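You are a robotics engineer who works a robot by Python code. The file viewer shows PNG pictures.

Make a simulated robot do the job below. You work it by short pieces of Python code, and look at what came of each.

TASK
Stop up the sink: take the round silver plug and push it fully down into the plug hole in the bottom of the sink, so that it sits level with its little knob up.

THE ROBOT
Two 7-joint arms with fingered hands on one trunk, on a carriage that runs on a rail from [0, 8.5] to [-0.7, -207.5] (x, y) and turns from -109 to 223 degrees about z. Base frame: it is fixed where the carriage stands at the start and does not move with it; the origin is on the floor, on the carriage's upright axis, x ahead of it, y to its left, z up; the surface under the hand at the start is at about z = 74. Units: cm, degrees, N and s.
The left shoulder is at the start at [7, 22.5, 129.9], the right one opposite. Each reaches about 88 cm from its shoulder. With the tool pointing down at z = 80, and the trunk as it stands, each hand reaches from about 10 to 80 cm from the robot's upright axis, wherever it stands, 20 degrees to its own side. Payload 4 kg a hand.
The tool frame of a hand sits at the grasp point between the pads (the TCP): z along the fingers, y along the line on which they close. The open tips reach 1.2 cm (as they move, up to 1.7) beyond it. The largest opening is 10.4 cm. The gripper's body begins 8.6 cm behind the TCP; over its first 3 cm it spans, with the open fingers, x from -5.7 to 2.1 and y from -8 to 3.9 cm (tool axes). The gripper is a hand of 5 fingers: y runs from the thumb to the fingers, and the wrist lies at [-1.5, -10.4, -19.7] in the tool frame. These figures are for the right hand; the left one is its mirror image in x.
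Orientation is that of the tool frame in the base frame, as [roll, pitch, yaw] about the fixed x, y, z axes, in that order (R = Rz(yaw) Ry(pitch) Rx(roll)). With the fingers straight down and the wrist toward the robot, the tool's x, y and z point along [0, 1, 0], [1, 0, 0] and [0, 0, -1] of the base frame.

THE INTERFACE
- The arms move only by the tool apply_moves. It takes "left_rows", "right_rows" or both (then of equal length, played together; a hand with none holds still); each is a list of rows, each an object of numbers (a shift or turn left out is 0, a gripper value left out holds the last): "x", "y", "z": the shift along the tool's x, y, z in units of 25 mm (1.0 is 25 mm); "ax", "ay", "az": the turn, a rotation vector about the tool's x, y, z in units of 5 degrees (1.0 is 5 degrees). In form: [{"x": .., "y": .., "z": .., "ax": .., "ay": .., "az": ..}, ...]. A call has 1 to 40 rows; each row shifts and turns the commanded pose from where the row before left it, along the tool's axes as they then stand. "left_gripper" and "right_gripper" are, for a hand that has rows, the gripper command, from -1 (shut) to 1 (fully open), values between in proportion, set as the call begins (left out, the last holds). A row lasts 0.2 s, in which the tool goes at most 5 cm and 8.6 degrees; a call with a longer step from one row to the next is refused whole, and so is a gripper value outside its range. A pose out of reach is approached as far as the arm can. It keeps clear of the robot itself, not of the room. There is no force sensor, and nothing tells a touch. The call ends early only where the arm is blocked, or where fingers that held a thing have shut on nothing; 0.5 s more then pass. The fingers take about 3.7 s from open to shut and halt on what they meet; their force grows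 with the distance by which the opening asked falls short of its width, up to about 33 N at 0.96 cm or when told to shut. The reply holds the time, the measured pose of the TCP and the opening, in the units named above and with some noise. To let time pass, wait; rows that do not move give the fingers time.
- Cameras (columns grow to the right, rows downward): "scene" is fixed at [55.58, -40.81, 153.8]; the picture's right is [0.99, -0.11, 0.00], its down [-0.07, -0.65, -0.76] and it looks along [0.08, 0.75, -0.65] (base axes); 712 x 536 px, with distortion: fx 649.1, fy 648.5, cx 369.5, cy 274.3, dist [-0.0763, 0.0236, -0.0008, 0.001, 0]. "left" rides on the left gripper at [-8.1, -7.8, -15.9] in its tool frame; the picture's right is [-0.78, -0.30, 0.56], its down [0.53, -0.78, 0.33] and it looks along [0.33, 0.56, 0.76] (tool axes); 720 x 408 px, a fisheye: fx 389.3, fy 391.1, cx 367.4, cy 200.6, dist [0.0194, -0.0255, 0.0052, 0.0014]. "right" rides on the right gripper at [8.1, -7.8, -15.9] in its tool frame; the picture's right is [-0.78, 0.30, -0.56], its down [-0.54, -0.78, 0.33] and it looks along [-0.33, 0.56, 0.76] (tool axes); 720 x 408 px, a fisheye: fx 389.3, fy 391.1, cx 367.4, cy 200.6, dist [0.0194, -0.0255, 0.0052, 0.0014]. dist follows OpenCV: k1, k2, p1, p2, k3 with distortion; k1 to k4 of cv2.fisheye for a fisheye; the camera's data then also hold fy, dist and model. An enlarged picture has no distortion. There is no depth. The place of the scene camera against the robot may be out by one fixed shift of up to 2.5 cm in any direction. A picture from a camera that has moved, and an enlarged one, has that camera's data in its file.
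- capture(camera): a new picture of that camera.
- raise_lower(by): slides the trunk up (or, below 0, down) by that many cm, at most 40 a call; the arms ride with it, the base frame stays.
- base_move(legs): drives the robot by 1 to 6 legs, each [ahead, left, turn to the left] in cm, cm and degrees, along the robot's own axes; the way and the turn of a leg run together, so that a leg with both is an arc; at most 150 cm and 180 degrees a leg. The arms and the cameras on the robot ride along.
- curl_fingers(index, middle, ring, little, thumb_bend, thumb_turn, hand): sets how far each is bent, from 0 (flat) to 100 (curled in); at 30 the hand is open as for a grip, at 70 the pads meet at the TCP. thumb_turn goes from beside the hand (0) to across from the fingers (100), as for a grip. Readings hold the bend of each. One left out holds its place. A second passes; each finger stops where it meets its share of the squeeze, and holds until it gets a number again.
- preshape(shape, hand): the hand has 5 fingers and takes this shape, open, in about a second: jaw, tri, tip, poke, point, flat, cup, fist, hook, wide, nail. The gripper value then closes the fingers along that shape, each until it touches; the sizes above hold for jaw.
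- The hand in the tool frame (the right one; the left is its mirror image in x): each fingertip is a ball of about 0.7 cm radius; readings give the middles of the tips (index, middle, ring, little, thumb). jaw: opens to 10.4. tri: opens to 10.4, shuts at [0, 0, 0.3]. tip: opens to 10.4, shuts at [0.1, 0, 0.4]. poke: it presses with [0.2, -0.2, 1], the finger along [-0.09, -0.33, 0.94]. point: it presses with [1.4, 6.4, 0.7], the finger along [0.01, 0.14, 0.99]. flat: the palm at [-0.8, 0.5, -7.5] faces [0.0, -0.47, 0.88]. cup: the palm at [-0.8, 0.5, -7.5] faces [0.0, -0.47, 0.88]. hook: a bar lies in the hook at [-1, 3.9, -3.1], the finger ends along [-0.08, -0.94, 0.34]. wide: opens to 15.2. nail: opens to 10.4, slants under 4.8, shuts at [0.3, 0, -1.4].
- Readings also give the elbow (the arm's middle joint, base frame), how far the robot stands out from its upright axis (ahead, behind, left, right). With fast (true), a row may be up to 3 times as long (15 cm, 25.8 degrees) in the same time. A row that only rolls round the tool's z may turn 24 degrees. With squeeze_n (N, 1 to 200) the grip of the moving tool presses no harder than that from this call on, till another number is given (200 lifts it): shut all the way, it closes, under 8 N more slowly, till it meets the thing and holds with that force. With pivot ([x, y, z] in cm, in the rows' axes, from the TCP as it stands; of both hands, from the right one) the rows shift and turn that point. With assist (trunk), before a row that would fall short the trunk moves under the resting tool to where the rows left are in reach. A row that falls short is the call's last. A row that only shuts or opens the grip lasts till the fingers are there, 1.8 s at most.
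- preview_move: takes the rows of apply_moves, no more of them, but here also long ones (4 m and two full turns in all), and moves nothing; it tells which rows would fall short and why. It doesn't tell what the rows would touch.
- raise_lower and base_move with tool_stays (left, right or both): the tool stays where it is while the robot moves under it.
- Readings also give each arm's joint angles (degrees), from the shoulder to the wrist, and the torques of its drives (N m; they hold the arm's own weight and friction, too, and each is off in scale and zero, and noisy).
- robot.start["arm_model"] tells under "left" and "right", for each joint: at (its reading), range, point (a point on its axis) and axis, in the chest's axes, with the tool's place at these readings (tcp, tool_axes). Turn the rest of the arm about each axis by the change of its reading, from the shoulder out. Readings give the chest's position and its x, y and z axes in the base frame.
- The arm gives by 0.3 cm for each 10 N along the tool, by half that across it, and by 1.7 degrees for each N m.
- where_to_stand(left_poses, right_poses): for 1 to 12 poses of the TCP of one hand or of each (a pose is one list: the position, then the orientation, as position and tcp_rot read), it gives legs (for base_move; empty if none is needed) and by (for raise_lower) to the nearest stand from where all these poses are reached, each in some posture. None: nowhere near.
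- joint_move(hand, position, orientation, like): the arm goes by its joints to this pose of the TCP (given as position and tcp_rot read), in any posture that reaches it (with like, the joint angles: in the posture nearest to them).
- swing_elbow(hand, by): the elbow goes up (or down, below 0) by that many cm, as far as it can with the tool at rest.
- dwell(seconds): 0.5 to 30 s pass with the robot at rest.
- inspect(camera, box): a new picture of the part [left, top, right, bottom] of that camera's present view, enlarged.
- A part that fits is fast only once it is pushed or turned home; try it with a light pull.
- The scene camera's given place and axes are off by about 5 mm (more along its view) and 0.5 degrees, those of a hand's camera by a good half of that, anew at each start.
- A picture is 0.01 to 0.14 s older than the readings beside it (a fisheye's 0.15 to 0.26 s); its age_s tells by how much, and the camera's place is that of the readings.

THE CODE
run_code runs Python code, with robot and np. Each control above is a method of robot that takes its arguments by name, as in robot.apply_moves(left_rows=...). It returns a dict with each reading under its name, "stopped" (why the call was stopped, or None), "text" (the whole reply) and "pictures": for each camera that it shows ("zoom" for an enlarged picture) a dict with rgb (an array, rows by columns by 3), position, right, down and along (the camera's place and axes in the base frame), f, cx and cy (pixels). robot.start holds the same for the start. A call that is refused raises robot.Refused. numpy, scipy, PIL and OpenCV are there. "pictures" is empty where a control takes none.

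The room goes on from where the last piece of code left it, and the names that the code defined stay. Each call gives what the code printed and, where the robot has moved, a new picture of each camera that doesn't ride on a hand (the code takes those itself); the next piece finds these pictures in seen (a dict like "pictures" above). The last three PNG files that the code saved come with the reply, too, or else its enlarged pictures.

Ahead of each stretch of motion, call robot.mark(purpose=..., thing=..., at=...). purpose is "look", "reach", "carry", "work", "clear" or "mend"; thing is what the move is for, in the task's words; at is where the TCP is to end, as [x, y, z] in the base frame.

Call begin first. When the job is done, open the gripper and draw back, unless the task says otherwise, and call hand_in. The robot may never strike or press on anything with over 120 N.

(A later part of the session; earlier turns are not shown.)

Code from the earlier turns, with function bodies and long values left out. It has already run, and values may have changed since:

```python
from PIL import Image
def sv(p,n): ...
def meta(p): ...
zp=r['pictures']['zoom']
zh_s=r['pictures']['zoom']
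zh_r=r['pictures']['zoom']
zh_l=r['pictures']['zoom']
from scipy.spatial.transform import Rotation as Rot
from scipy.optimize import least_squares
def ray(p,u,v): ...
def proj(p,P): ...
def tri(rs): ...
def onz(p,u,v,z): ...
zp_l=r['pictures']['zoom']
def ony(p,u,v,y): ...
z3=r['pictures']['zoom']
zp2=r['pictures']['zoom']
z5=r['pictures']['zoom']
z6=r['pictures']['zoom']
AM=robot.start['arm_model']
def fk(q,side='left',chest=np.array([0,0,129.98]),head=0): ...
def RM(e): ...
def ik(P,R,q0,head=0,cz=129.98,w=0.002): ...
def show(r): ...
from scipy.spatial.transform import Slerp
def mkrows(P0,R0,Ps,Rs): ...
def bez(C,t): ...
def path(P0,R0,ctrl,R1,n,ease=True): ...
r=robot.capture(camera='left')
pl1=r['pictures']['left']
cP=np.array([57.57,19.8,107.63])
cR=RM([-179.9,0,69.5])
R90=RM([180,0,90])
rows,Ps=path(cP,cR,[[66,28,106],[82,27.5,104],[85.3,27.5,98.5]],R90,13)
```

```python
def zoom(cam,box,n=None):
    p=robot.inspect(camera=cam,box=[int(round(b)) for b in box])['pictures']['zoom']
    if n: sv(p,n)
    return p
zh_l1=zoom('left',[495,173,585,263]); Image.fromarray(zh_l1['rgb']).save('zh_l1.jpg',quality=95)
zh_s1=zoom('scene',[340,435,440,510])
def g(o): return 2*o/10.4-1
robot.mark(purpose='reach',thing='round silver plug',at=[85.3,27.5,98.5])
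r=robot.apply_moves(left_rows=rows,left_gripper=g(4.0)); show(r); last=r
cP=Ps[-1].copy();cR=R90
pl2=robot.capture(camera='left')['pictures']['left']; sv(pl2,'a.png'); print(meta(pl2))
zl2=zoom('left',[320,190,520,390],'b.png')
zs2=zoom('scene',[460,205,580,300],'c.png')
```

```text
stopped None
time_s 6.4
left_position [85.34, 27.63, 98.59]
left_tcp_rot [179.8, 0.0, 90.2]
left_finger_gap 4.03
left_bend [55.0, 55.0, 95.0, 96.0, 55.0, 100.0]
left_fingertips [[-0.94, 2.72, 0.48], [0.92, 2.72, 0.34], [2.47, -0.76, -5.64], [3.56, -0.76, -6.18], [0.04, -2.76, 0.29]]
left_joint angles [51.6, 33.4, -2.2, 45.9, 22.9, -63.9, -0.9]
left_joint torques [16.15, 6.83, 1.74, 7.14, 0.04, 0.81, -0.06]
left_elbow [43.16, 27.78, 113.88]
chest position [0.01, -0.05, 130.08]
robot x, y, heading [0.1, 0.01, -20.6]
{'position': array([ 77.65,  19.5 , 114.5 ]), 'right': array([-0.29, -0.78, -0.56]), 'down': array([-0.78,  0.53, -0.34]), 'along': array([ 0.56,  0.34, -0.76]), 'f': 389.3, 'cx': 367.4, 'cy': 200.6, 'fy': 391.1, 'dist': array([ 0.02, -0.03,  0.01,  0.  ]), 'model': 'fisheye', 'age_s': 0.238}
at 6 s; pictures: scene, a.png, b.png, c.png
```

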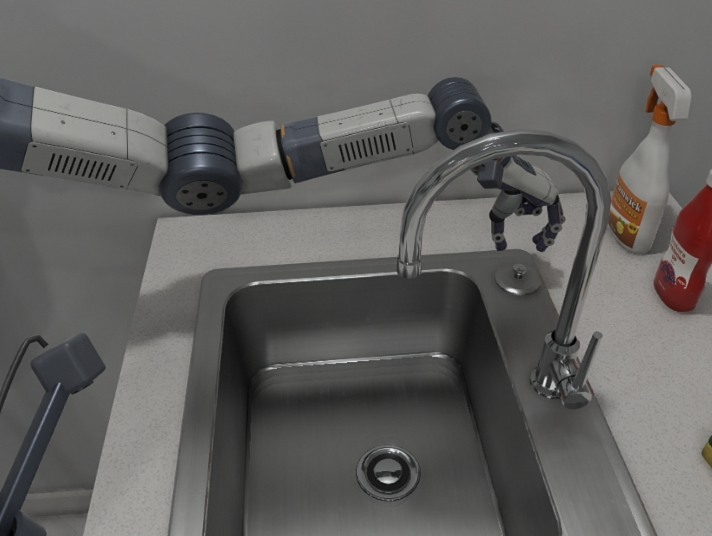

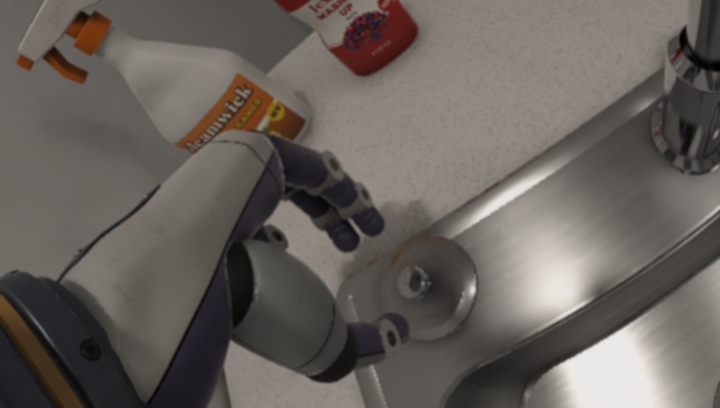

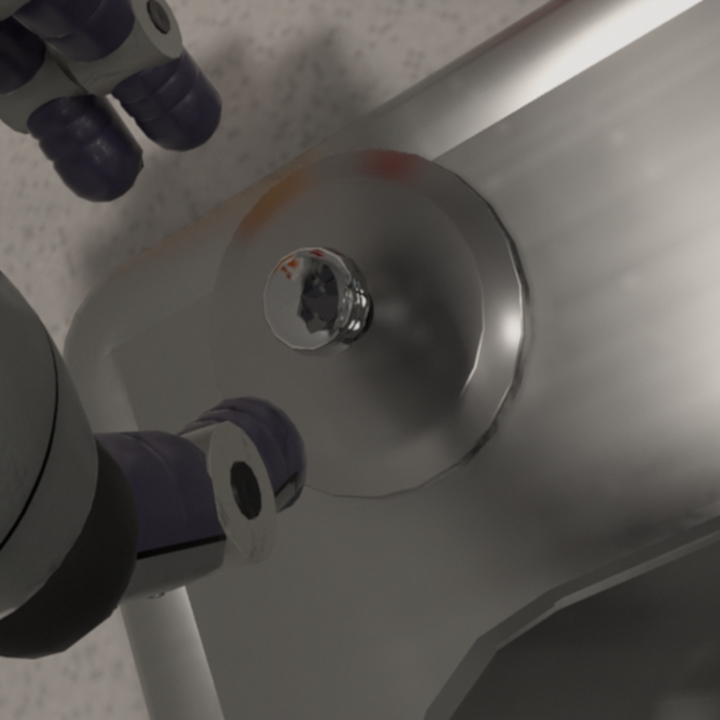

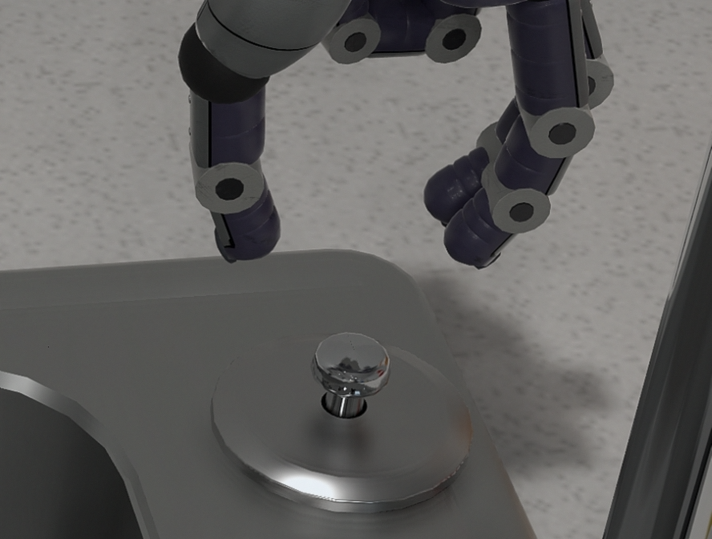

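```python
def tips(r): return np.array(r['left_fingertips'])@RM(r['left_tcp_rot']).T+r['left_position']
T=tips(last)[[0,1,4]];print(T)
print(proj(zs2,T),proj(zl2,T))
obs_s=[(474,236),(453,197),(249,230)];obs_l=[(176,107),(99,158),(256,455)]
for a,b,t in zip(obs_s,obs_l,T):
    X,e=tri([ray(zs2,*a),ray(zl2,*b)]);print(X,X-t,e)
print('knob top',tri([ray(zs2,352,353),ray(zl2,305,299)]))
print('knob top hand-only',tri([ray(zp_l,283,85),ray(zl2,305,299)]))
print('rim corner',tri([ray(zp_l,80,322),ray(zl2,108,350)]))
zk=zoom('left',[380,250,450,320],'a.png'); print(meta(zk),meta(zl2))
Image.fromarray(zh_l1['rgb']).save('b.png')
```

```text
[[88.06 26.7  98.12]
 [88.06 28.56 98.26]
 [82.58 27.66 98.29]]
[[518.27 225.33]
 [495.37 175.07]
 [291.19 210.88]] [[194.64 110.24]
 [105.29 163.69]
 [251.92 449.07]]
[87.48 26.7  98.28] [-0.59  0.    0.16] [0.6253944283111266, 0.6253944283111046]
[87.49 28.39 98.22] [-0.57 -0.17 -0.04] [0.6430131936916865, 0.6430131936916911]
[82.28 28.16 97.36] [-0.3   0.5  -0.93] [0.4735459418326822, 0.47354594183270143]
knob top (array([85.58, 28.04, 93.28]), [0.5527781571582528, 0.5527781571582653])
knob top hand-only (array([85.79, 27.66, 94.19]), [0.02866929739479623, 0.028669297394803107])
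rim corner (array([87.83, 33.29, 92.03]), [0.10182790071361343, 0.1018279007136125])
{'position': array([ 77.65,  19.5 , 114.5 ]), 'right': array([-0.29, -0.78, -0.56]), 'down': array([-0.78,  0.53, -0.34]), 'along': array([ 0.56,  0.34, -0.76]), 'f': 2685.9, 'cx': 17.9, 'cy': -239.5, 'age_s': 0.238} {'position': array([ 77.65,  19.5 , 114.5 ]), 'right': array([-0.29, -0.78, -0.56]), 'down': array([-0.78,  0.53, -0.34]), 'along': array([ 0.56,  0.34, -0.76]), 'f': 1233.0, 'cx': 164.4, 'cy': 35.1, 'age_s': 0.238}
at 6 s; pictures: a.png, b.png
```

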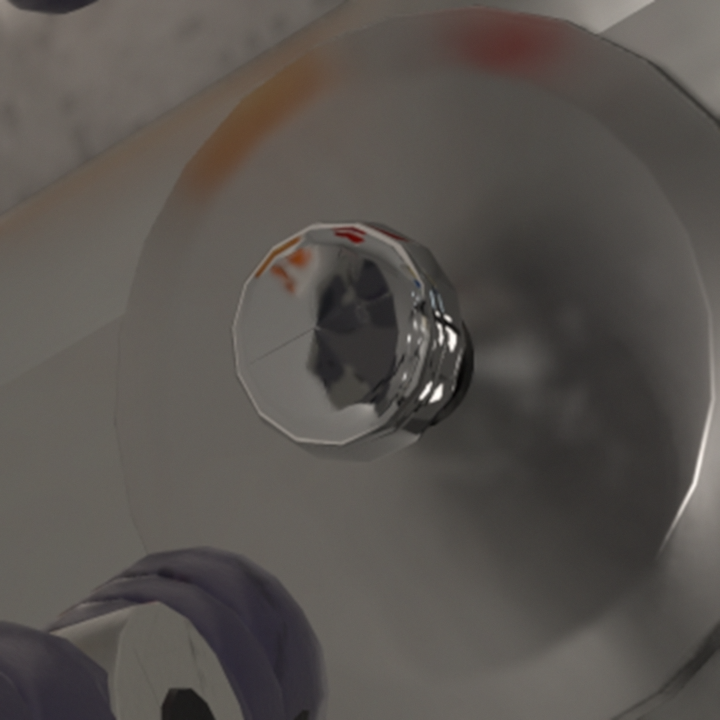

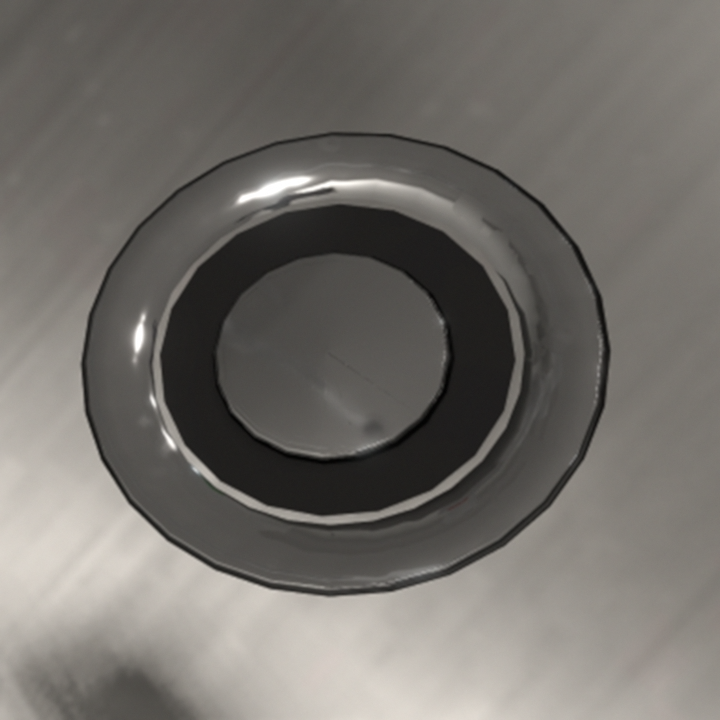

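```python
def corr(p,c):
    B=np.stack([p['right'],p['down'],p['along']],1)
    B2=B@Rot.from_rotvec(np.radians(c[3:])).as_matrix()
    q=dict(p);q['position']=p['position']+B@c[:3];q['right'],q['down'],q['along']=B2.T
    return q
OBS=[]  # cam, pic, name or known point, uv, sigma cm
for a,b,t in zip(obs_s,obs_l,T):
    OBS.append(('s',zs2,t,a,0.12))
for b,t in zip(obs_l[:2],T): OBS.append(('l',zl2,t,b,0.1))
OBS.append(('l',zl2,T[2],(256,450),0.2))
OBS+=[('s',zp2,'knob',(352,166),0.04),('l',zk,'knob',(317,329),0.06),('l',zp_l,'knob',(283,85),0.12),
 ('s',zp,'corner',(365,110),0.05),('l',zp_l,'corner',(80,322),0.12),('l',zl2,'corner',(108,350),0.08),
 ('s',zp,'stem',(342,262),0.04),('l',zp_l,'stem',(323,146),0.12),('r',z3,'stem',(107,37),0.12),
 ('s',zh_s,'hole',(343,254),0.04),('r',zh_r,'hole',(402,358),0.12),('l',zh_l,'hole',(301,380),0.12),('l',zh_l1,'hole',(330,354),0.12)]
def BA(OBS,init):
    names=list(init)
    def f(x):
        C=dict(s=x[:6],l=x[6:12],r=x[12:18]);Pn=dict(zip(names,x[18:].reshape(-1,3)))
        res=[x[:3]/1.3,x[3:6]/0.4,x[6:9]/0.2,x[9:12]/0.25,x[12:15]/0.2,x[15:18]/0.25]
        for c,p,n,uv,s in OBS:
            X=Pn[n] if isinstance(n,str) else n
            q=corr(p,C[c]);d=(X-q['position'])@q['along']
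            res.append((proj(q,X)[0]-uv)*d/q['f']/s)
        return np.concatenate(res)
    s=least_squares(f,np.r_[np.zeros(18),np.ravel([init[n] for n in names])])
    x=s.x;sd=np.sqrt(np.diag(np.linalg.inv(s.jac.T@s.jac)))
    print('cost',s.cost,len(s.fun)-len(x),'s',x[:6],'l',x[6:12])
    for i,n in enumerate(names): print(n,x[18+3*i:21+3*i],sd[18+3*i:21+3*i])
    return dict(s=x[:6],l=x[6:12],r=x[12:18]),dict(zip(names,x[18:].reshape(-1,3)))
C,PN=BA(OBS,dict(knob=[85.7,27.6,94.2],corner=[87.8,33,92],stem=[85.7,27.6,92.6],hole=[63.7,8.4,75]))
```

```text
cost 11.176492950973065 26 s [ 0.84  0.   -1.65  0.29 -0.14  0.15] l [ 0.16  0.05  0.2   0.02  0.03 -0.17]
knob [85.81 27.63 94.09] [0.09 0.13 0.16]
corner [88.07 33.31 91.59] [0.11 0.16 0.19]
stem [85.81 27.53 92.32] [0.11 0.16 0.17]
hole [64.14  8.25 74.75] [0.15 0.13 0.32]
at 6 s; pictures: none, as the robot has not moved
```

```python
def go(ctrl,n,R1=None,ease=True,**kw):
    global cP,cR,last
    R1=cR if R1 is None else R1
    rows,Ps=path(cP,cR,ctrl,R1,n,ease)
    r=robot.apply_moves(left_rows=rows,**kw);last=r;cP=Ps[-1].copy();cR=R1
    show(r);return r
robot.mark(purpose='reach',thing='round silver plug',at=[85.8,27.6,94.0])
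go([[85.75,27.53,97],[85.75,27.53,93.92]],5,left_gripper=g(3.3))
zl3=zoom('left',[290,185,460,355],'b.png')
zs3=zoom('scene',[475,235,565,303],'c.png')
```

```text
stopped None
time_s 7.8
left_position [85.82, 27.38, 94.0]
left_tcp_rot [179.9, 0.0, 90.1]
left_finger_gap 3.07
left_bend [57.0, 57.0, 95.0, 96.0, 59.0, 100.0]
left_fingertips [[-0.88, 2.37, 0.34], [0.78, 2.36, 0.43], [2.47, -0.76, -5.64], [3.56, -0.76, -6.18], [0.1, -2.42, 0.38]]
left_joint angles [52.7, 31.5, -2.6, 36.6, 22.8, -55.8, -3.3]
left_joint torques [17.25, 6.18, 1.29, 7.12, 0.05, 0.85, -0.13]
left_elbow [43.52, 26.78, 114.27]
chest position [0.01, -0.05, 130.08]
robot x, y, heading [0.1, 0.01, -20.6]
at 8 s; pictures: scene, b.png, c.png
```

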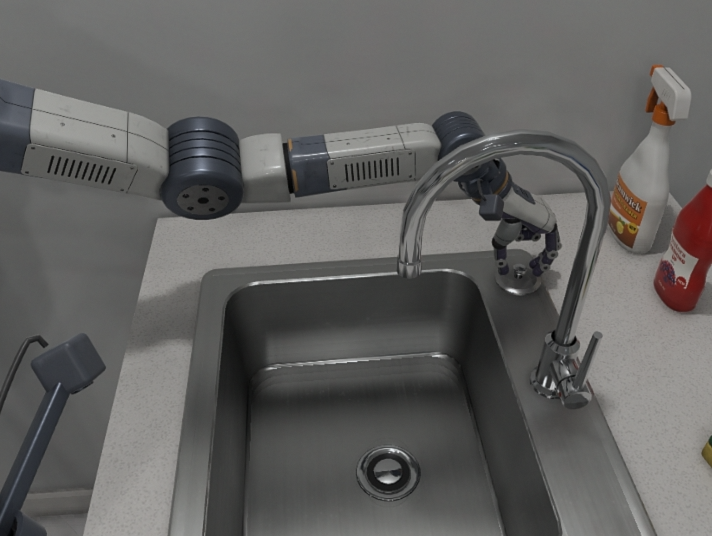

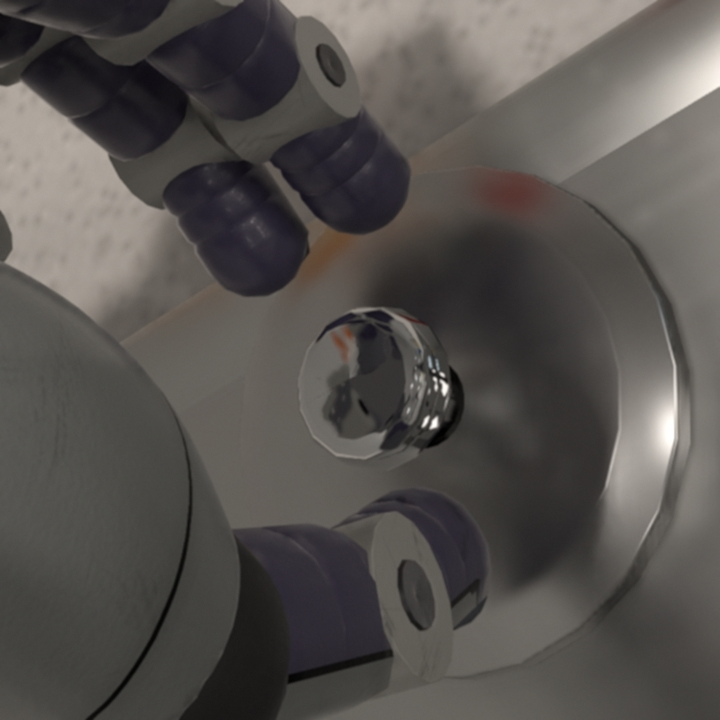

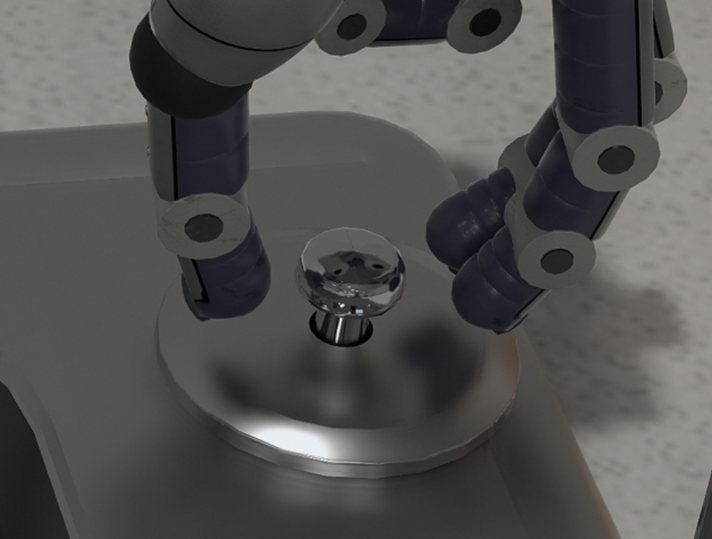

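```python
r=robot.apply_moves(left_rows=[{}],left_gripper=-1,squeeze_n=15); show(r); last=r
zl4=zoom('left',[290,185,460,355],'b.png')
zs4=zoom('scene',[475,235,565,303],'c.png')
```

```text
stopped None
time_s 9.3
left_position [85.83, 27.38, 94.05]
left_tcp_rot [179.8, -0.1, 90.1]
left_finger_gap 1.22
left_bend [66.0, 64.0, 98.0, 99.0, 67.0, 100.0]
left_fingertips [[-0.93, 1.18, 0.22], [0.95, 1.67, 0.41], [2.52, -0.64, -6.0], [3.72, -0.8, -6.6], [0.06, -1.29, 0.23]]
left_joint angles [52.7, 31.6, -2.6, 36.7, 22.7, -55.8, -3.2]
left_joint torques [16.53, 6.56, 1.75, 6.87, 0.07, 0.74, -0.1]
left_elbow [43.52, 26.78, 114.27]
chest position [0.01, -0.06, 130.08]
robot x, y, heading [0.1, 0.01, -20.6]
at 9 s; pictures: scene, b.png, c.png
```

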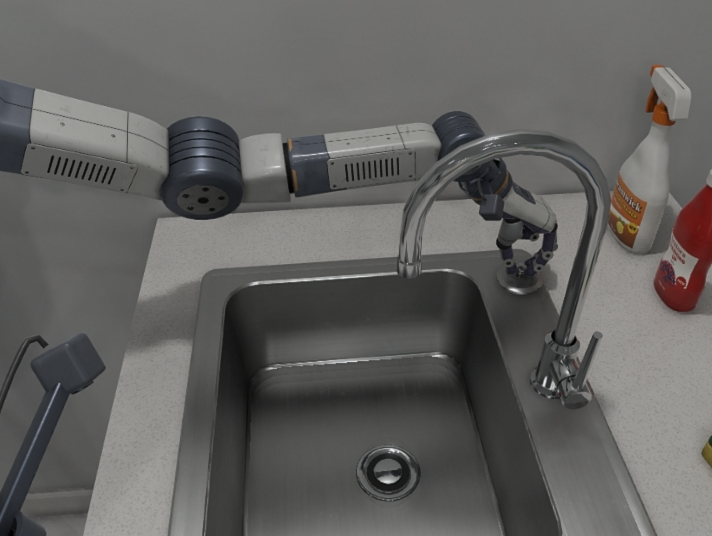

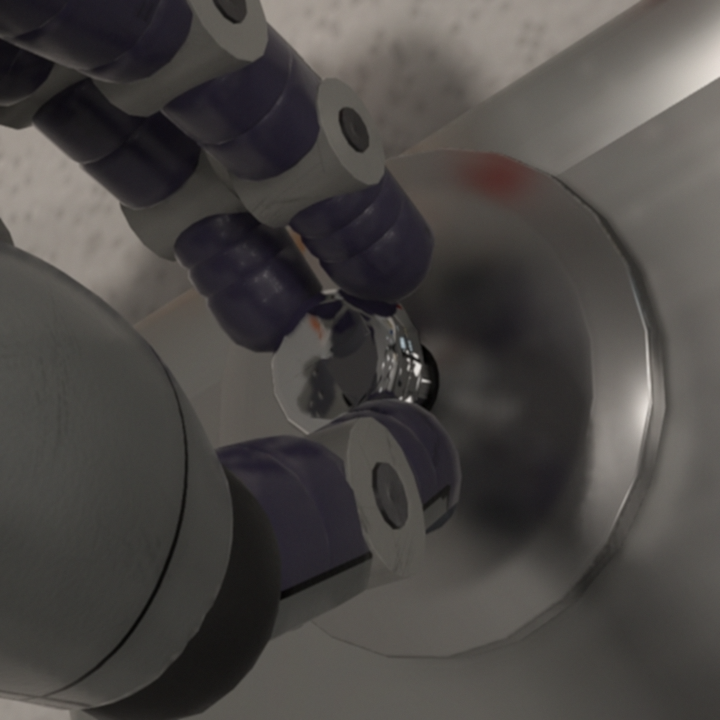

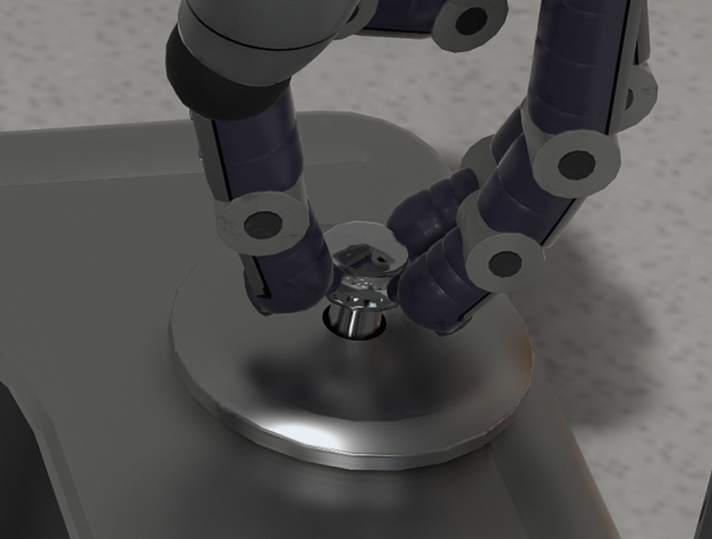

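```python
robot.mark(purpose='carry',thing='round silver plug',at=[64.1,8.3,77])
go([[85.75,27.53,96.5],[84.5,27.2,98]],6)
zl5=zoom('left',[290,185,460,355],'b.png')
zs5=zoom('scene',[475,215,565,283],'c.png')
```

```text
stopped None
time_s 11.0
left_position [84.54, 27.15, 98.12]
left_tcp_rot [179.8, 0.0, 90.2]
left_finger_gap 1.21
left_bend [66.0, 63.0, 100.0, 100.0, 67.0, 100.0]
left_fingertips [[-0.93, 1.18, 0.22], [0.95, 1.67, 0.41], [2.43, -0.37, -6.63], [3.67, -0.59, -7.14], [0.06, -1.29, 0.23]]
left_joint angles [49.1, 33.3, -1.7, 49.4, 22.7, -64.8, 0.6]
left_joint torques [17.14, 6.68, 2.19, 6.81, 0.18, 0.89, -0.15]
left_elbow [42.4, 27.93, 113.13]
chest position [0.01, -0.05, 130.08]
robot x, y, heading [0.1, 0.01, -20.6]
at 11 s; pictures: scene, b.png, c.png
```

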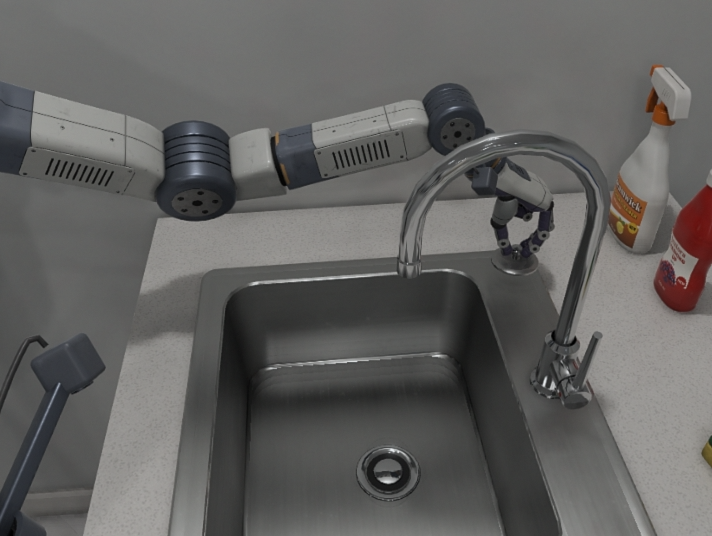

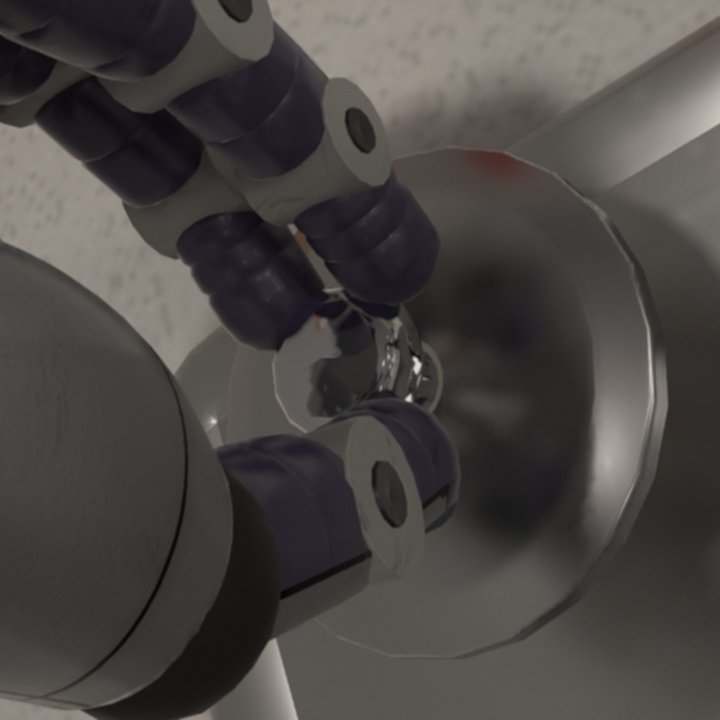

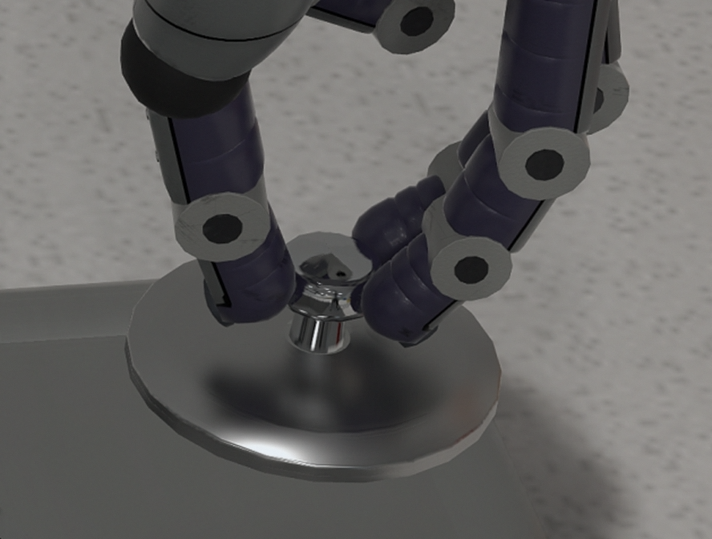

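```python
def swing(q,dz,head=-20.6,cz=130):
    ch=np.array([0,0,cz]);P,R,pts=fk(q,chest=ch,head=head)
    for z in np.linspace(pts[3][2],pts[3][2]+dz,10):
        def f(x):
            p,Rq,pp=fk(x,chest=ch,head=head)
            return np.r_[p-P,Rot.from_matrix(Rq@R.T).as_rotvec()*30,pp[3][2]-z]
        q=least_squares(f,q).x
    return q
ctrl=[[70,24,98.5],[64.1,18,93],[64.1,8.1,86],[64.1,8.1,81]]
rows,Ps=path(cP,cR,ctrl,cR,18)
tap=np.array([[65.4,8.2,111.3],[65.3,8.2,114],[65.3,8.2,117.5],[66.5,8.2,121],[68.7,8.2,124],[75,8.2,126],[82,8.2,122],[84.5,8.2,116],[84.7,8.2,108],[84.7,8.2,100]])
for dz in (0,3,5,7):
    q=np.array(last['left_joint angles'])
    if dz: q=swing(q,dz)
    print('dz',dz)
    for i,P in enumerate(list(Ps)+[np.array([64.1,8.1,76.5])]):
        q,e,pts=ik(P,cR,q,-20.6,130)
        el,wr=pts[3],pts[5]
        cam=P+cR@[-8.1,-7.8,-15.9]
        body=np.array([P+(wr-P)*t for t in np.linspace(0,1,8)]+[P+cR@[0,3,-9],cam])
        dt=np.linalg.norm(body[:,None]-tap[None],axis=2).min()
        if i%2==0: print(P.round(0),q.round(0),'el',el.round(0),'z@43 %.1f'%(wr[2]+(el[2]-wr[2])*(wr[0]-43)/(wr[0]-el[0])),'tap %.1f'%dt)
```

```text
dz 0
[84. 27. 98.] [ 47.  34.  -1.  53.  23. -66.   1.] el [ 42.  28. 112.] z@43 112.4 tap 13.9
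[81. 26. 98.] [ 40.  34.   0.  63.  23. -70.   5.] el [ 40.  30. 110.] z@43 110.8 tap 12.9
[77. 25. 98.] [ 32.  34.   3.  76.  23. -75.  10.] el [ 37.  31. 107.] z@43 109.4 tap 9.7
[73. 23. 96.] [ 23.  33.   4.  88.  21. -78.  15.] el [ 33.  31. 105.] z@43 108.5 tap 6.6
[69. 19. 94.] [ 16.  30.   3.  97.  17. -79.  20.] el [ 30.  31. 102.] z@43 107.6 tap 5.6
[66. 15. 91.] [ 13.  25.  -0. 100.  11. -78.  24.] el [ 28.  29. 100.] z@43 106.0 tap 8.6
[65. 12. 87.] [ 11.  21.  -4.  98.   6. -75.  27.] el [26. 27. 99.] z@43 103.9 tap 12.6
[64.  9. 84.] [ 11.  18.  -7.  94.   1. -70.  30.] el [26. 25. 99.] z@43 101.9 tap 14.0
[64.  8. 82.] [ 11.  16.  -8.  91.  -1. -67.  31.] el [25. 24. 98.] z@43 100.3 tap 15.4
[64.  8. 76.] [ 11.  15.  -9.  82.  -3. -58.  32.] el [25. 24. 98.] z@43 96.9 tap 19.2
dz 3
[84. 27. 98.] [ 50.  44. -27.  53.  41. -60.  12.] el [ 42.  33. 115.] z@43 115.6 tap 13.9
[81. 26. 98.] [ 44.  48. -26.  63.  41. -63.  18.] el [ 40.  35. 114.] z@43 114.8 tap 12.9
[77. 25. 98.] [ 36.  51. -24.  76.  40. -65.  26.] el [ 37.  38. 113.] z@43 114.3 tap 9.7
[73. 23. 96.] [ 28.  54. -23.  88.  38. -67.  35.] el [ 35.  40. 113.] z@43 113.7 tap 6.6
[69. 19. 94.] [ 22.  53. -23.  97.  32. -69.  44.] el [ 33.  40. 111.] z@43 112.3 tap 5.6
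[66. 15. 91.] [ 19.  49. -26. 100.  25. -70.  49.] el [ 32.  39. 109.] z@43 109.7 tap 8.6
[65. 12. 87.] [ 19.  43. -30.  98.  18. -69.  52.] el [ 32.  36. 106.] z@43 106.8 tap 12.6
[64.  9. 84.] [ 19.  38. -33.  94.  13. -67.  54.] el [ 32.  34. 105.] z@43 104.3 tap 14.0
[64.  8. 82.] [ 19.  36. -34.  91.  10. -65.  55.] el [ 31.  33. 104.] z@43 102.6 tap 15.4
[64.  8. 76.] [ 18.  32. -36.  82.   7. -57.  56.] el [ 31.  31. 103.] z@43 99.2 tap 19.2
dz 5
[84. 27. 98.] [ 55.  49. -41.  53.  49. -56.  17.] el [ 42.  35. 118.] z@43 117.7 tap 13.9
[81. 26. 98.] [ 50.  53. -40.  63.  49. -58.  24.] el [ 40.  37. 117.] z@43 117.3 tap 12.9
[77. 25. 98.] [ 43.  58. -40.  76.  47. -60.  33.] el [ 38.  40. 117.] z@43 117.1 tap 9.7
[73. 23. 96.] [ 37.  62. -40.  88.  43. -61.  43.] el [ 36.  42. 117.] z@43 116.8 tap 6.6
[69. 19. 94.] [ 32.  61. -41.  97.  37. -63.  53.] el [ 34.  42. 116.] z@43 115.2 tap 5.6
[66. 15. 91.] [ 29.  57. -43. 100.  29. -65.  60.] el [ 34.  41. 114.] z@43 112.3 tap 8.6
[65. 12. 87.] [ 28.  51. -46.  98.  22. -66.  63.] el [ 34.  38. 111.] z@43 109.2 tap 12.6
[64.  9. 84.] [ 28.  46. -48.  94.  18. -65.  65.] el [ 35.  36. 109.] z@43 106.6 tap 14.0
[64.  8. 82.] [ 27.  43. -49.  91.  15. -63.  66.] el [ 34.  35. 107.] z@43 104.8 tap 15.4
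[64.  8. 76.] [ 26.  39. -50.  82.  11. -56.  67.] el [ 34.  33. 106.] z@43 101.3 tap 19.2
dz 7
[84. 27. 98.] [ 60.  52. -54.  53.  57. -52.  21.] el [ 42.  36. 120.] z@43 119.8 tap 13.9
[81. 26. 98.] [ 56.  56. -55.  63.  55. -54.  28.] el [ 40.  38. 120.] z@43 119.6 tap 12.9
[77. 25. 98.] [ 52.  62. -55.  76.  52. -55.  38.] el [ 38.  41. 120.] z@43 119.6 tap 9.7
[73. 23. 96.] [ 47.  66. -55.  88.  47. -56.  49.] el [ 36.  43. 120.] z@43 119.2 tap 6.6
[69. 19. 94.] [ 43.  66. -57.  97.  39. -59.  59.] el [ 36.  43. 119.] z@43 117.5 tap 5.6
[66. 15. 91.] [ 40.  61. -58. 100.  32. -61.  67.] el [ 36.  42. 117.] z@43 114.7 tap 8.6
[65. 12. 87.] [ 38.  55. -60.  98.  25. -63.  71.] el [ 37.  39. 114.] z@43 111.6 tap 12.6
[64.  9. 84.] [ 37.  50. -62.  94.  21. -62.  73.] el [ 37.  37. 112.] z@43 109.1 tap 14.0
[64.  8. 82.] [ 36.  47. -63.  91.  18. -60.  74.] el [ 37.  35. 111.] z@43 107.3 tap 15.4
[64.  8. 76.] [ 33.  43. -64.  82.  14. -54.  76.] el [ 36.  34. 109.] z@43 103.8 tap 19.2
at 11 s; pictures: none, as the robot has not moved
```

```python
ctrl=[[80,26.5,99],[69,25,98],[66.5,21.5,91.5]]
rows,Ps=path(cP,cR,ctrl,cR,11);print(Ps.round(1))
robot.mark(purpose='carry',thing='round silver plug',at=[64.1,8.2,81])
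r=go(ctrl,11)
if not r['stopped']:
    r=robot.raise_lower(by=8,tool_stays='left');show(r);last=r
zl6=zoom('left',[290,185,460,355],'b.png')
pl6=robot.capture(camera='left')['pictures']['left']; sv(pl6,'a.png')
```

```text
[[83.7 27.1 98.1]
 [82.3 26.9 98.3]
 [80.4 26.5 98.3]
 [78.  26.1 98.2]
 [75.4 25.6 97.7]
 [72.8 24.9 97. ]
 [70.5 24.1 95.9]
 [68.7 23.3 94.6]
 [67.5 22.5 93.3]
 [66.8 21.9 92.2]
 [66.5 21.5 91.5]]
stopped None
time_s 13.6
left_position [66.62, 21.66, 91.57]
left_tcp_rot [179.8, -0.1, 90.1]
left_finger_gap 1.21
left_bend [67.0, 63.0, 100.0, 100.0, 66.0, 100.0]
left_fingertips [[-0.85, 1.16, 0.25], [0.95, 1.67, 0.41], [2.43, -0.37, -6.63], [3.67, -0.59, -7.14], [0.13, -1.18, 0.29]]
left_joint angles [9.7, 30.4, 6.2, 99.1, 18.4, -75.5, 19.3]
left_joint torques [9.52, 8.37, 4.0, 6.35, -0.04, 0.9, -0.17]
left_elbow [26.96, 32.36, 101.38]
chest position [0.01, -0.05, 130.08]
robot x, y, heading [0.1, 0.01, -20.6]
stopped None
time_s 15.3
left_position [66.64, 21.65, 91.54]
left_tcp_rot [179.9, 0.0, 90.1]
left_finger_gap 1.28
left_bend [67.0, 64.0, 100.0, 100.0, 66.0, 100.0]
left_fingertips [[-0.85, 1.16, 0.25], [0.83, 1.47, 0.37], [2.43, -0.37, -6.63], [3.67, -0.59, -7.14], [0.09, -1.32, 0.36]]
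left_joint angles [7.1, 26.8, 4.5, 89.3, 15.3, -62.9, 18.1]
left_joint torques [8.88, 7.29, 3.28, 6.68, -0.16, 0.84, -0.11]
left_elbow [25.22, 31.02, 108.23]
chest position [-0.13, 0.07, 138.01]
robot x, y, heading [0.1, 0.01, -20.6]
at 15 s; pictures: scene, b.png, a.png
```

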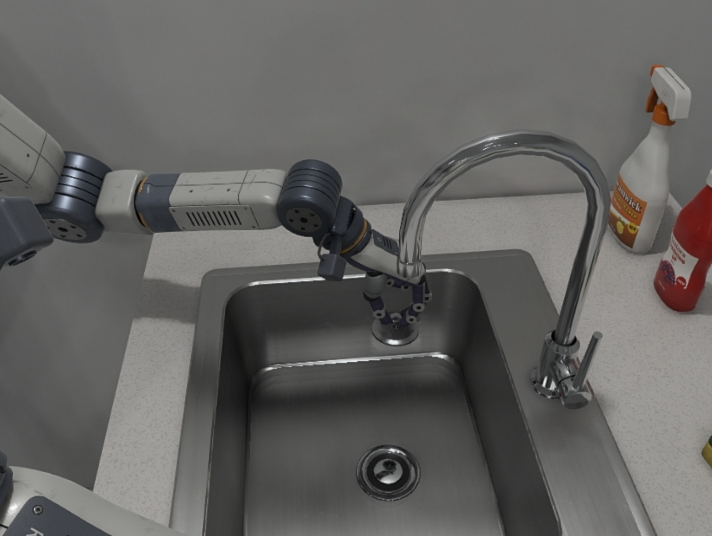

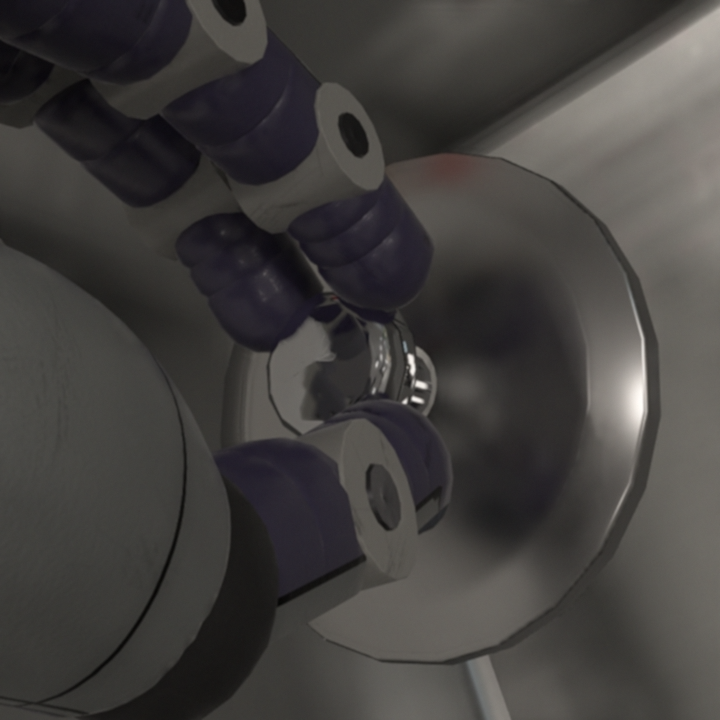

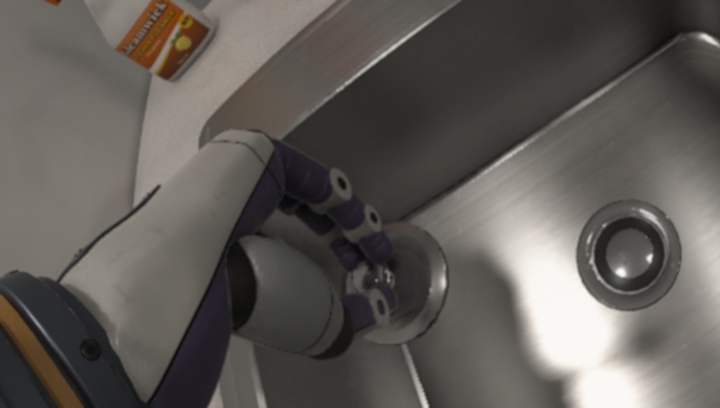

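```python
r6=last
zh_l6=zoom('left',[565,190,695,320],'a.png')
zs6=zoom('scene',[350,290,440,358],'b.png')
zh_s6=zoom('scene',[345,440,431,505],'c.png')
print(proj(corr(zh_l6,C['l']),PN['hole']))
```

```text
[[292.97 322.75]]
at 15 s; pictures: a.png, b.png, c.png
```

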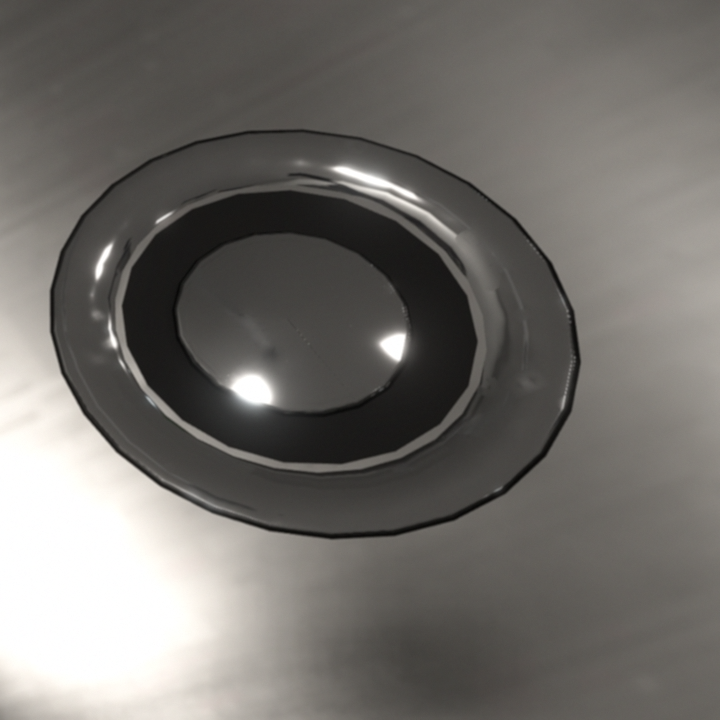

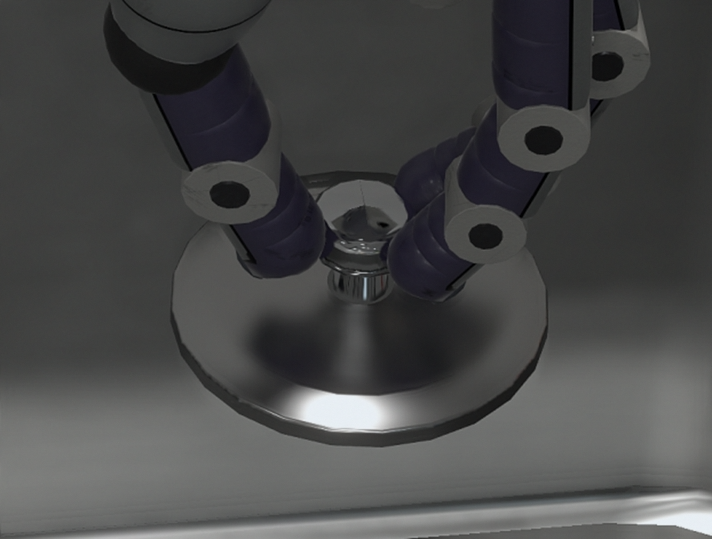

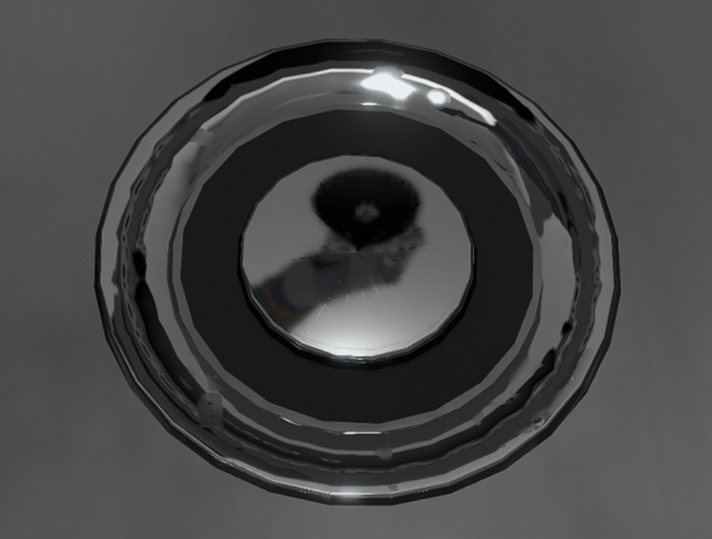

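```python
OBS+=[('l',zh_l6,'hole',(288,318),0.08)]
C,PN=BA(OBS,PN)
def fitc(views,x0,tilt=False):
    def f(x):
        n=np.array([x[4],x[5],1.]) if tilt else np.array([0,0,1.]);n/=np.linalg.norm(n)
        res=[]
        for p,pts in views:
            for u,v in pts:
                o,d=ray(p,u,v);X=o+d*((x[:3]-o)@n)/(d@n)
                res.append(np.linalg.norm(X-x[:3])-x[3])
        return res
    s=least_squares(f,list(x0)+([0,0] if tilt else []))
    out=s.x.copy();out[4:]=np.degrees(out[4:])
    return out,round(float(np.sqrt(np.mean(s.fun**2))),3)
L=lambda p:corr(p,C['l']);S=lambda p:corr(p,C['s'])
outL=[(51,310),(70,235),(140,166),(290,129),(420,160),(520,230),(580,355),(545,460),(440,522),(335,538),(200,508),(100,430)]
outS=[(95,275),(130,155),(215,75),(358,39),(500,78),(590,165),(621,280),(580,400),(480,480),(360,505),(230,475),(130,390)]
print('outer',fitc([(L(zh_l6),outL),(S(zh_s6),outS)],[64,8.2,75,4.4]))
print('black',fitc([(L(zh_l6),[(123,310),(138,255),(200,205),(290,190),(385,216),(450,270),(477,340),(445,415),(385,454),(305,463),(200,432),(140,370)]),(S(zh_s6),[(181,265),(205,185),(275,126),(358,109),(445,130),(510,188),(534,265),(510,348),(440,405),(358,424),(270,400),(203,340)])],[64,8.2,75,3]))
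print('disc',fitc([(L(zh_l6),[(175,310),(200,255),(280,233),(370,262),(410,330),(385,388),(310,412),(215,380)]),(S(zh_s6),[(241,258),(275,185),(358,155),(440,184),(473,258),(440,328),(358,358),(275,328)])],[64,8.2,75,2]))
plL=[(390,162),(455,154),(545,181),(610,245),(646,335),(647,420),(625,510),(560,605),(480,652),(385,657),(315,626),(226,390),(222,440)]
plS=[(171,305),(180,255),(200,228),(310,177),(360,171),(530,252),(548,305),(530,362),(475,408),(370,432),(270,413),(200,370)]
print('plug',fitc([(L(zl6),plL),(S(zs6),plS)],[66.6,21.6,89.5,3.3]),fitc([(L(zl6),plL),(S(zs6),plS)],[66.6,21.6,89.5,3.3],True))
print('knob',tri([ray(L(zl6),326,377),ray(S(zs6),363,211)]))
print(zl6['position'],zh_l6['position'],pl6['position'])
```

```text
cost 11.758924924888056 28 s [ 0.89  0.05 -1.62  0.29 -0.16 -0.01] l [ 0.19  0.05  0.2   0.   -0.04 -0.14]
knob [85.82 27.65 94.07] [0.09 0.13 0.16]
corner [88.08 33.34 91.57] [0.11 0.16 0.18]
stem [85.83 27.55 92.31] [0.1  0.15 0.17]
hole [64.25  8.28 74.62] [0.12 0.11 0.3 ]
outer (array([64.27,  8.29, 74.25,  4.56]), 0.034)
black (array([64.27,  8.29, 74.31,  3.07]), 0.02)
disc (array([64.27,  8.29, 74.54,  2.01]), 0.03)
plug (array([66.74, 21.73, 89.47,  3.3 ]), 0.049) (array([66.74, 21.76, 89.45,  3.35,  0.74,  1.68]), 0.035)
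knob (array([66.77, 22.01, 91.33]), [0.06843852362246347, 0.06843852362246006])
[ 59.08  13.58 107.37] [ 59.08  13.58 107.37] [ 59.08  13.58 107.37]
at 15 s; pictures: none, as the robot has not moved
```

```python
ctrl=[[65.3,18,86],[64.03,8.04,85],[64.03,8.04,79]]
rows,Ps=path(cP,cR,ctrl,cR,11)
pv=robot.preview_move(left_rows=rows)['text'];print(pv)
robot.mark(purpose='carry',thing='round silver plug',at=[64.1,8.1,79])
if pv.startswith('every'):
    r=go(ctrl,11)
zl7=zoom('left',[310,195,490,375],'b.png')
zs7=zoom('scene',[335,420,445,505],'c.png')
```

```text
every row is in reach
left fingertips at the last pose, as now bent (base frame): [[65.4, 7.3, 78.8], [65.7, 9.0, 78.7], [63.8, 10.6, 85.6], [63.6, 11.8, 86.1], [62.9, 8.2, 78.7]]
stopped None
time_s 17.9
left_position [64.14, 8.13, 78.99]
left_tcp_rot [179.8, 0.0, 90.1]
left_finger_gap 1.28
left_bend [67.0, 64.0, 100.0, 100.0, 66.0, 100.0]
left_fingertips [[-0.85, 1.16, 0.25], [0.83, 1.47, 0.37], [2.43, -0.37, -6.63], [3.67, -0.59, -7.14], [0.09, -1.32, 0.36]]
left_joint angles [11.6, 12.3, -8.4, 70.6, -5.8, -47.9, 33.4]
left_joint torques [10.59, 3.46, 1.76, 7.49, -0.18, 0.72, -0.15]
left_elbow [24.74, 22.06, 105.99]
chest position [0.03, -0.02, 137.9]
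robot x, y, heading [0.1, 0.01, -20.7]
at 18 s; pictures: scene, b.png, c.png
```

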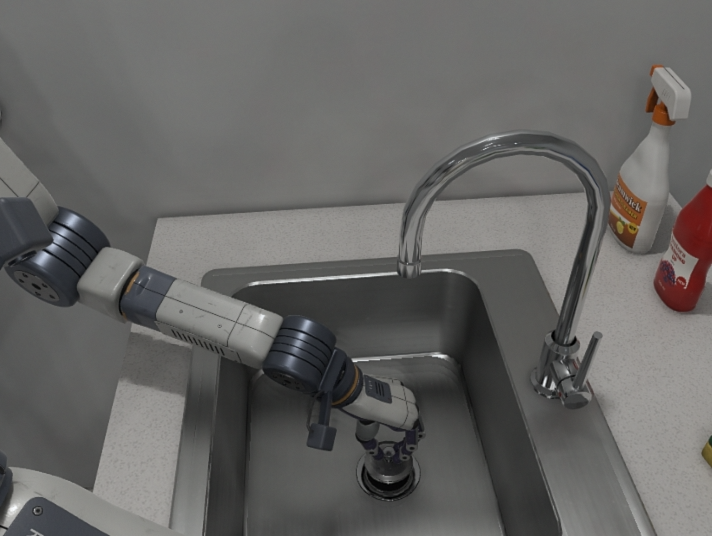

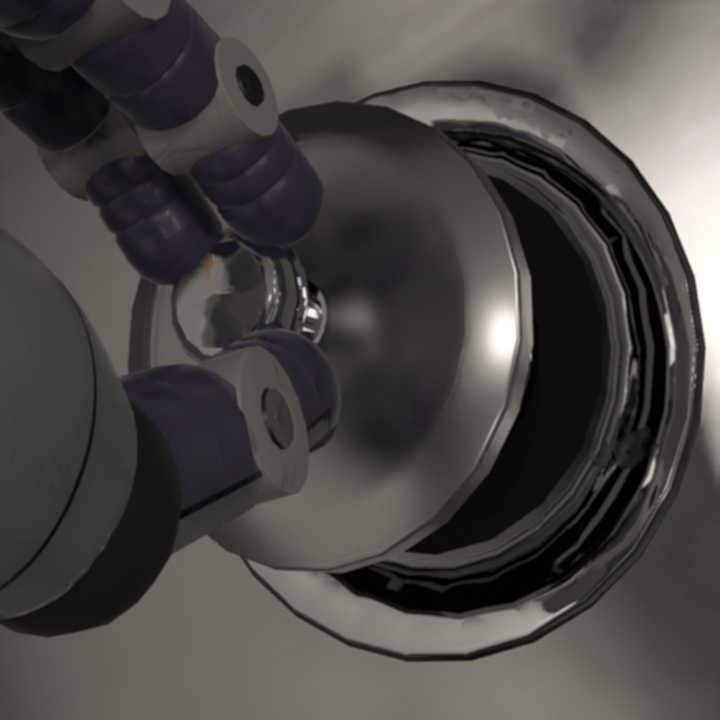

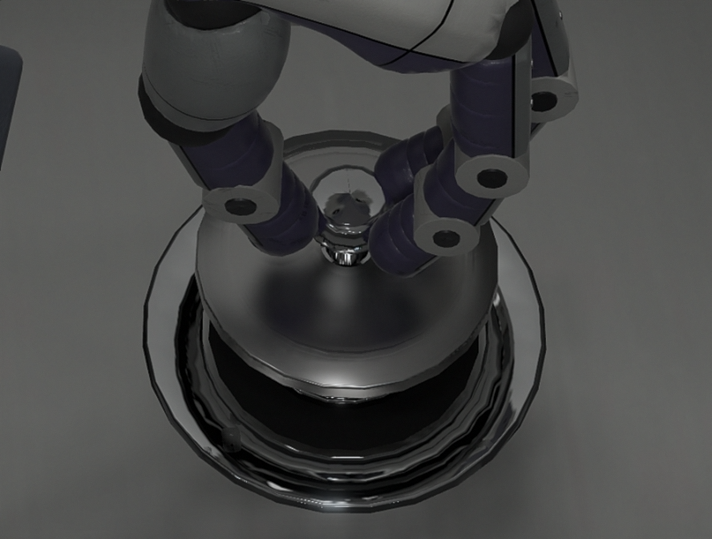

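```python
oL=[(362,99),(430,82),(520,90),(585,120),(640,175),(688,270),(705,370),(685,475),(635,560),(560,628),(470,659),(380,655),(300,620),(246,562)]
oS=[(200,208),(160,265),(143,330),(160,405),(205,465),(270,501),(345,512),(420,501),(485,462),(528,405),(546,335),(531,270),(495,218)]
pL=[(282,114),(335,102),(400,110),(460,155),(497,210),(517,280),(518,345),(500,425),(455,495),(415,537),(355,565),(285,568),(215,540),(130,360),(138,285)]
pS=[(284,140),(345,130),(398,139),(492,225),(498,265),(478,330),(430,370),(350,388),(270,372),(215,322),(196,260),(203,220)]
print('hole',fitc([(L(zl7),oL),(S(zs7),oS)],[64,8.2,74.3,4.5]))
print('plug',fitc([(L(zl7),pL),(S(zs7),pS)],[64,8.2,77,3.3]),fitc([(L(zl7),pL),(S(zs7),pS)],[64,8.2,77,3.3],True))
print('knob',tri([ray(L(zl7),224,303),ray(S(zs7),348,194)]))
```

```text
hole (array([64.11,  8.07, 74.34,  4.54]), 0.143)
plug (array([64.25,  8.44, 76.71,  3.36]), 0.075) (array([64.25,  8.47, 76.69,  3.4 ,  0.25,  2.14]), 0.068)
knob (array([64.29,  8.7 , 78.64]), [0.1197165508854921, 0.11971655088549463])
at 18 s; pictures: none, as the robot has not moved
```

```python
H=np.array([64.27,8.29,74.25]);HR=4.56
def cres(p,pts,c,r): return [np.linalg.norm(onz(p,u,v,c[2])-c)-r for u,v in pts]
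def reg(p,pts):
    def sh(t): q=dict(p);q['position']=p['position']+t;return q
    s=least_squares(lambda t:np.r_[np.array(cres(sh(t),pts,H,HR))/0.03,t/0.2],np.zeros(3))
    print('shift',s.x,'rms',np.sqrt(np.mean((s.fun[:-3]*.03)**2)));return sh(s.x)
ql=reg(L(zl7),oL);qs=reg(S(zs7),oS)
print('plug',fitc([(ql,pL),(qs,pS)],[64,8.2,77,3.3]),fitc([(ql,pL),(qs,pS)],[64,8.2,77,3.3],True))
print('knob',tri([ray(ql,224,303),ray(qs,348,194)]))
print(meta(zl7))
```

```text
shift [0.19 0.25 0.37] rms 0.020667866845069317
shift [ 0.03 -0.    0.02] rms 0.03677187887634723
plug (array([64.4 ,  8.59, 76.86,  3.35]), 0.116) (array([64.42,  8.62, 76.81,  3.37, -0.96,  1.09]), 0.114)
knob (array([64.36,  8.71, 79.03]), [0.09916687131678285, 0.09916687131680058])
{'position': array([56.42,  0.07, 94.97]), 'right': array([-0.29, -0.78, -0.56]), 'down': array([-0.78,  0.53, -0.34]), 'along': array([ 0.56,  0.33, -0.76]), 'f': 1414.9, 'cx': 225.2, 'cy': 20.7, 'age_s': 0.249}
at 18 s; pictures: none, as the robot has not moved
```

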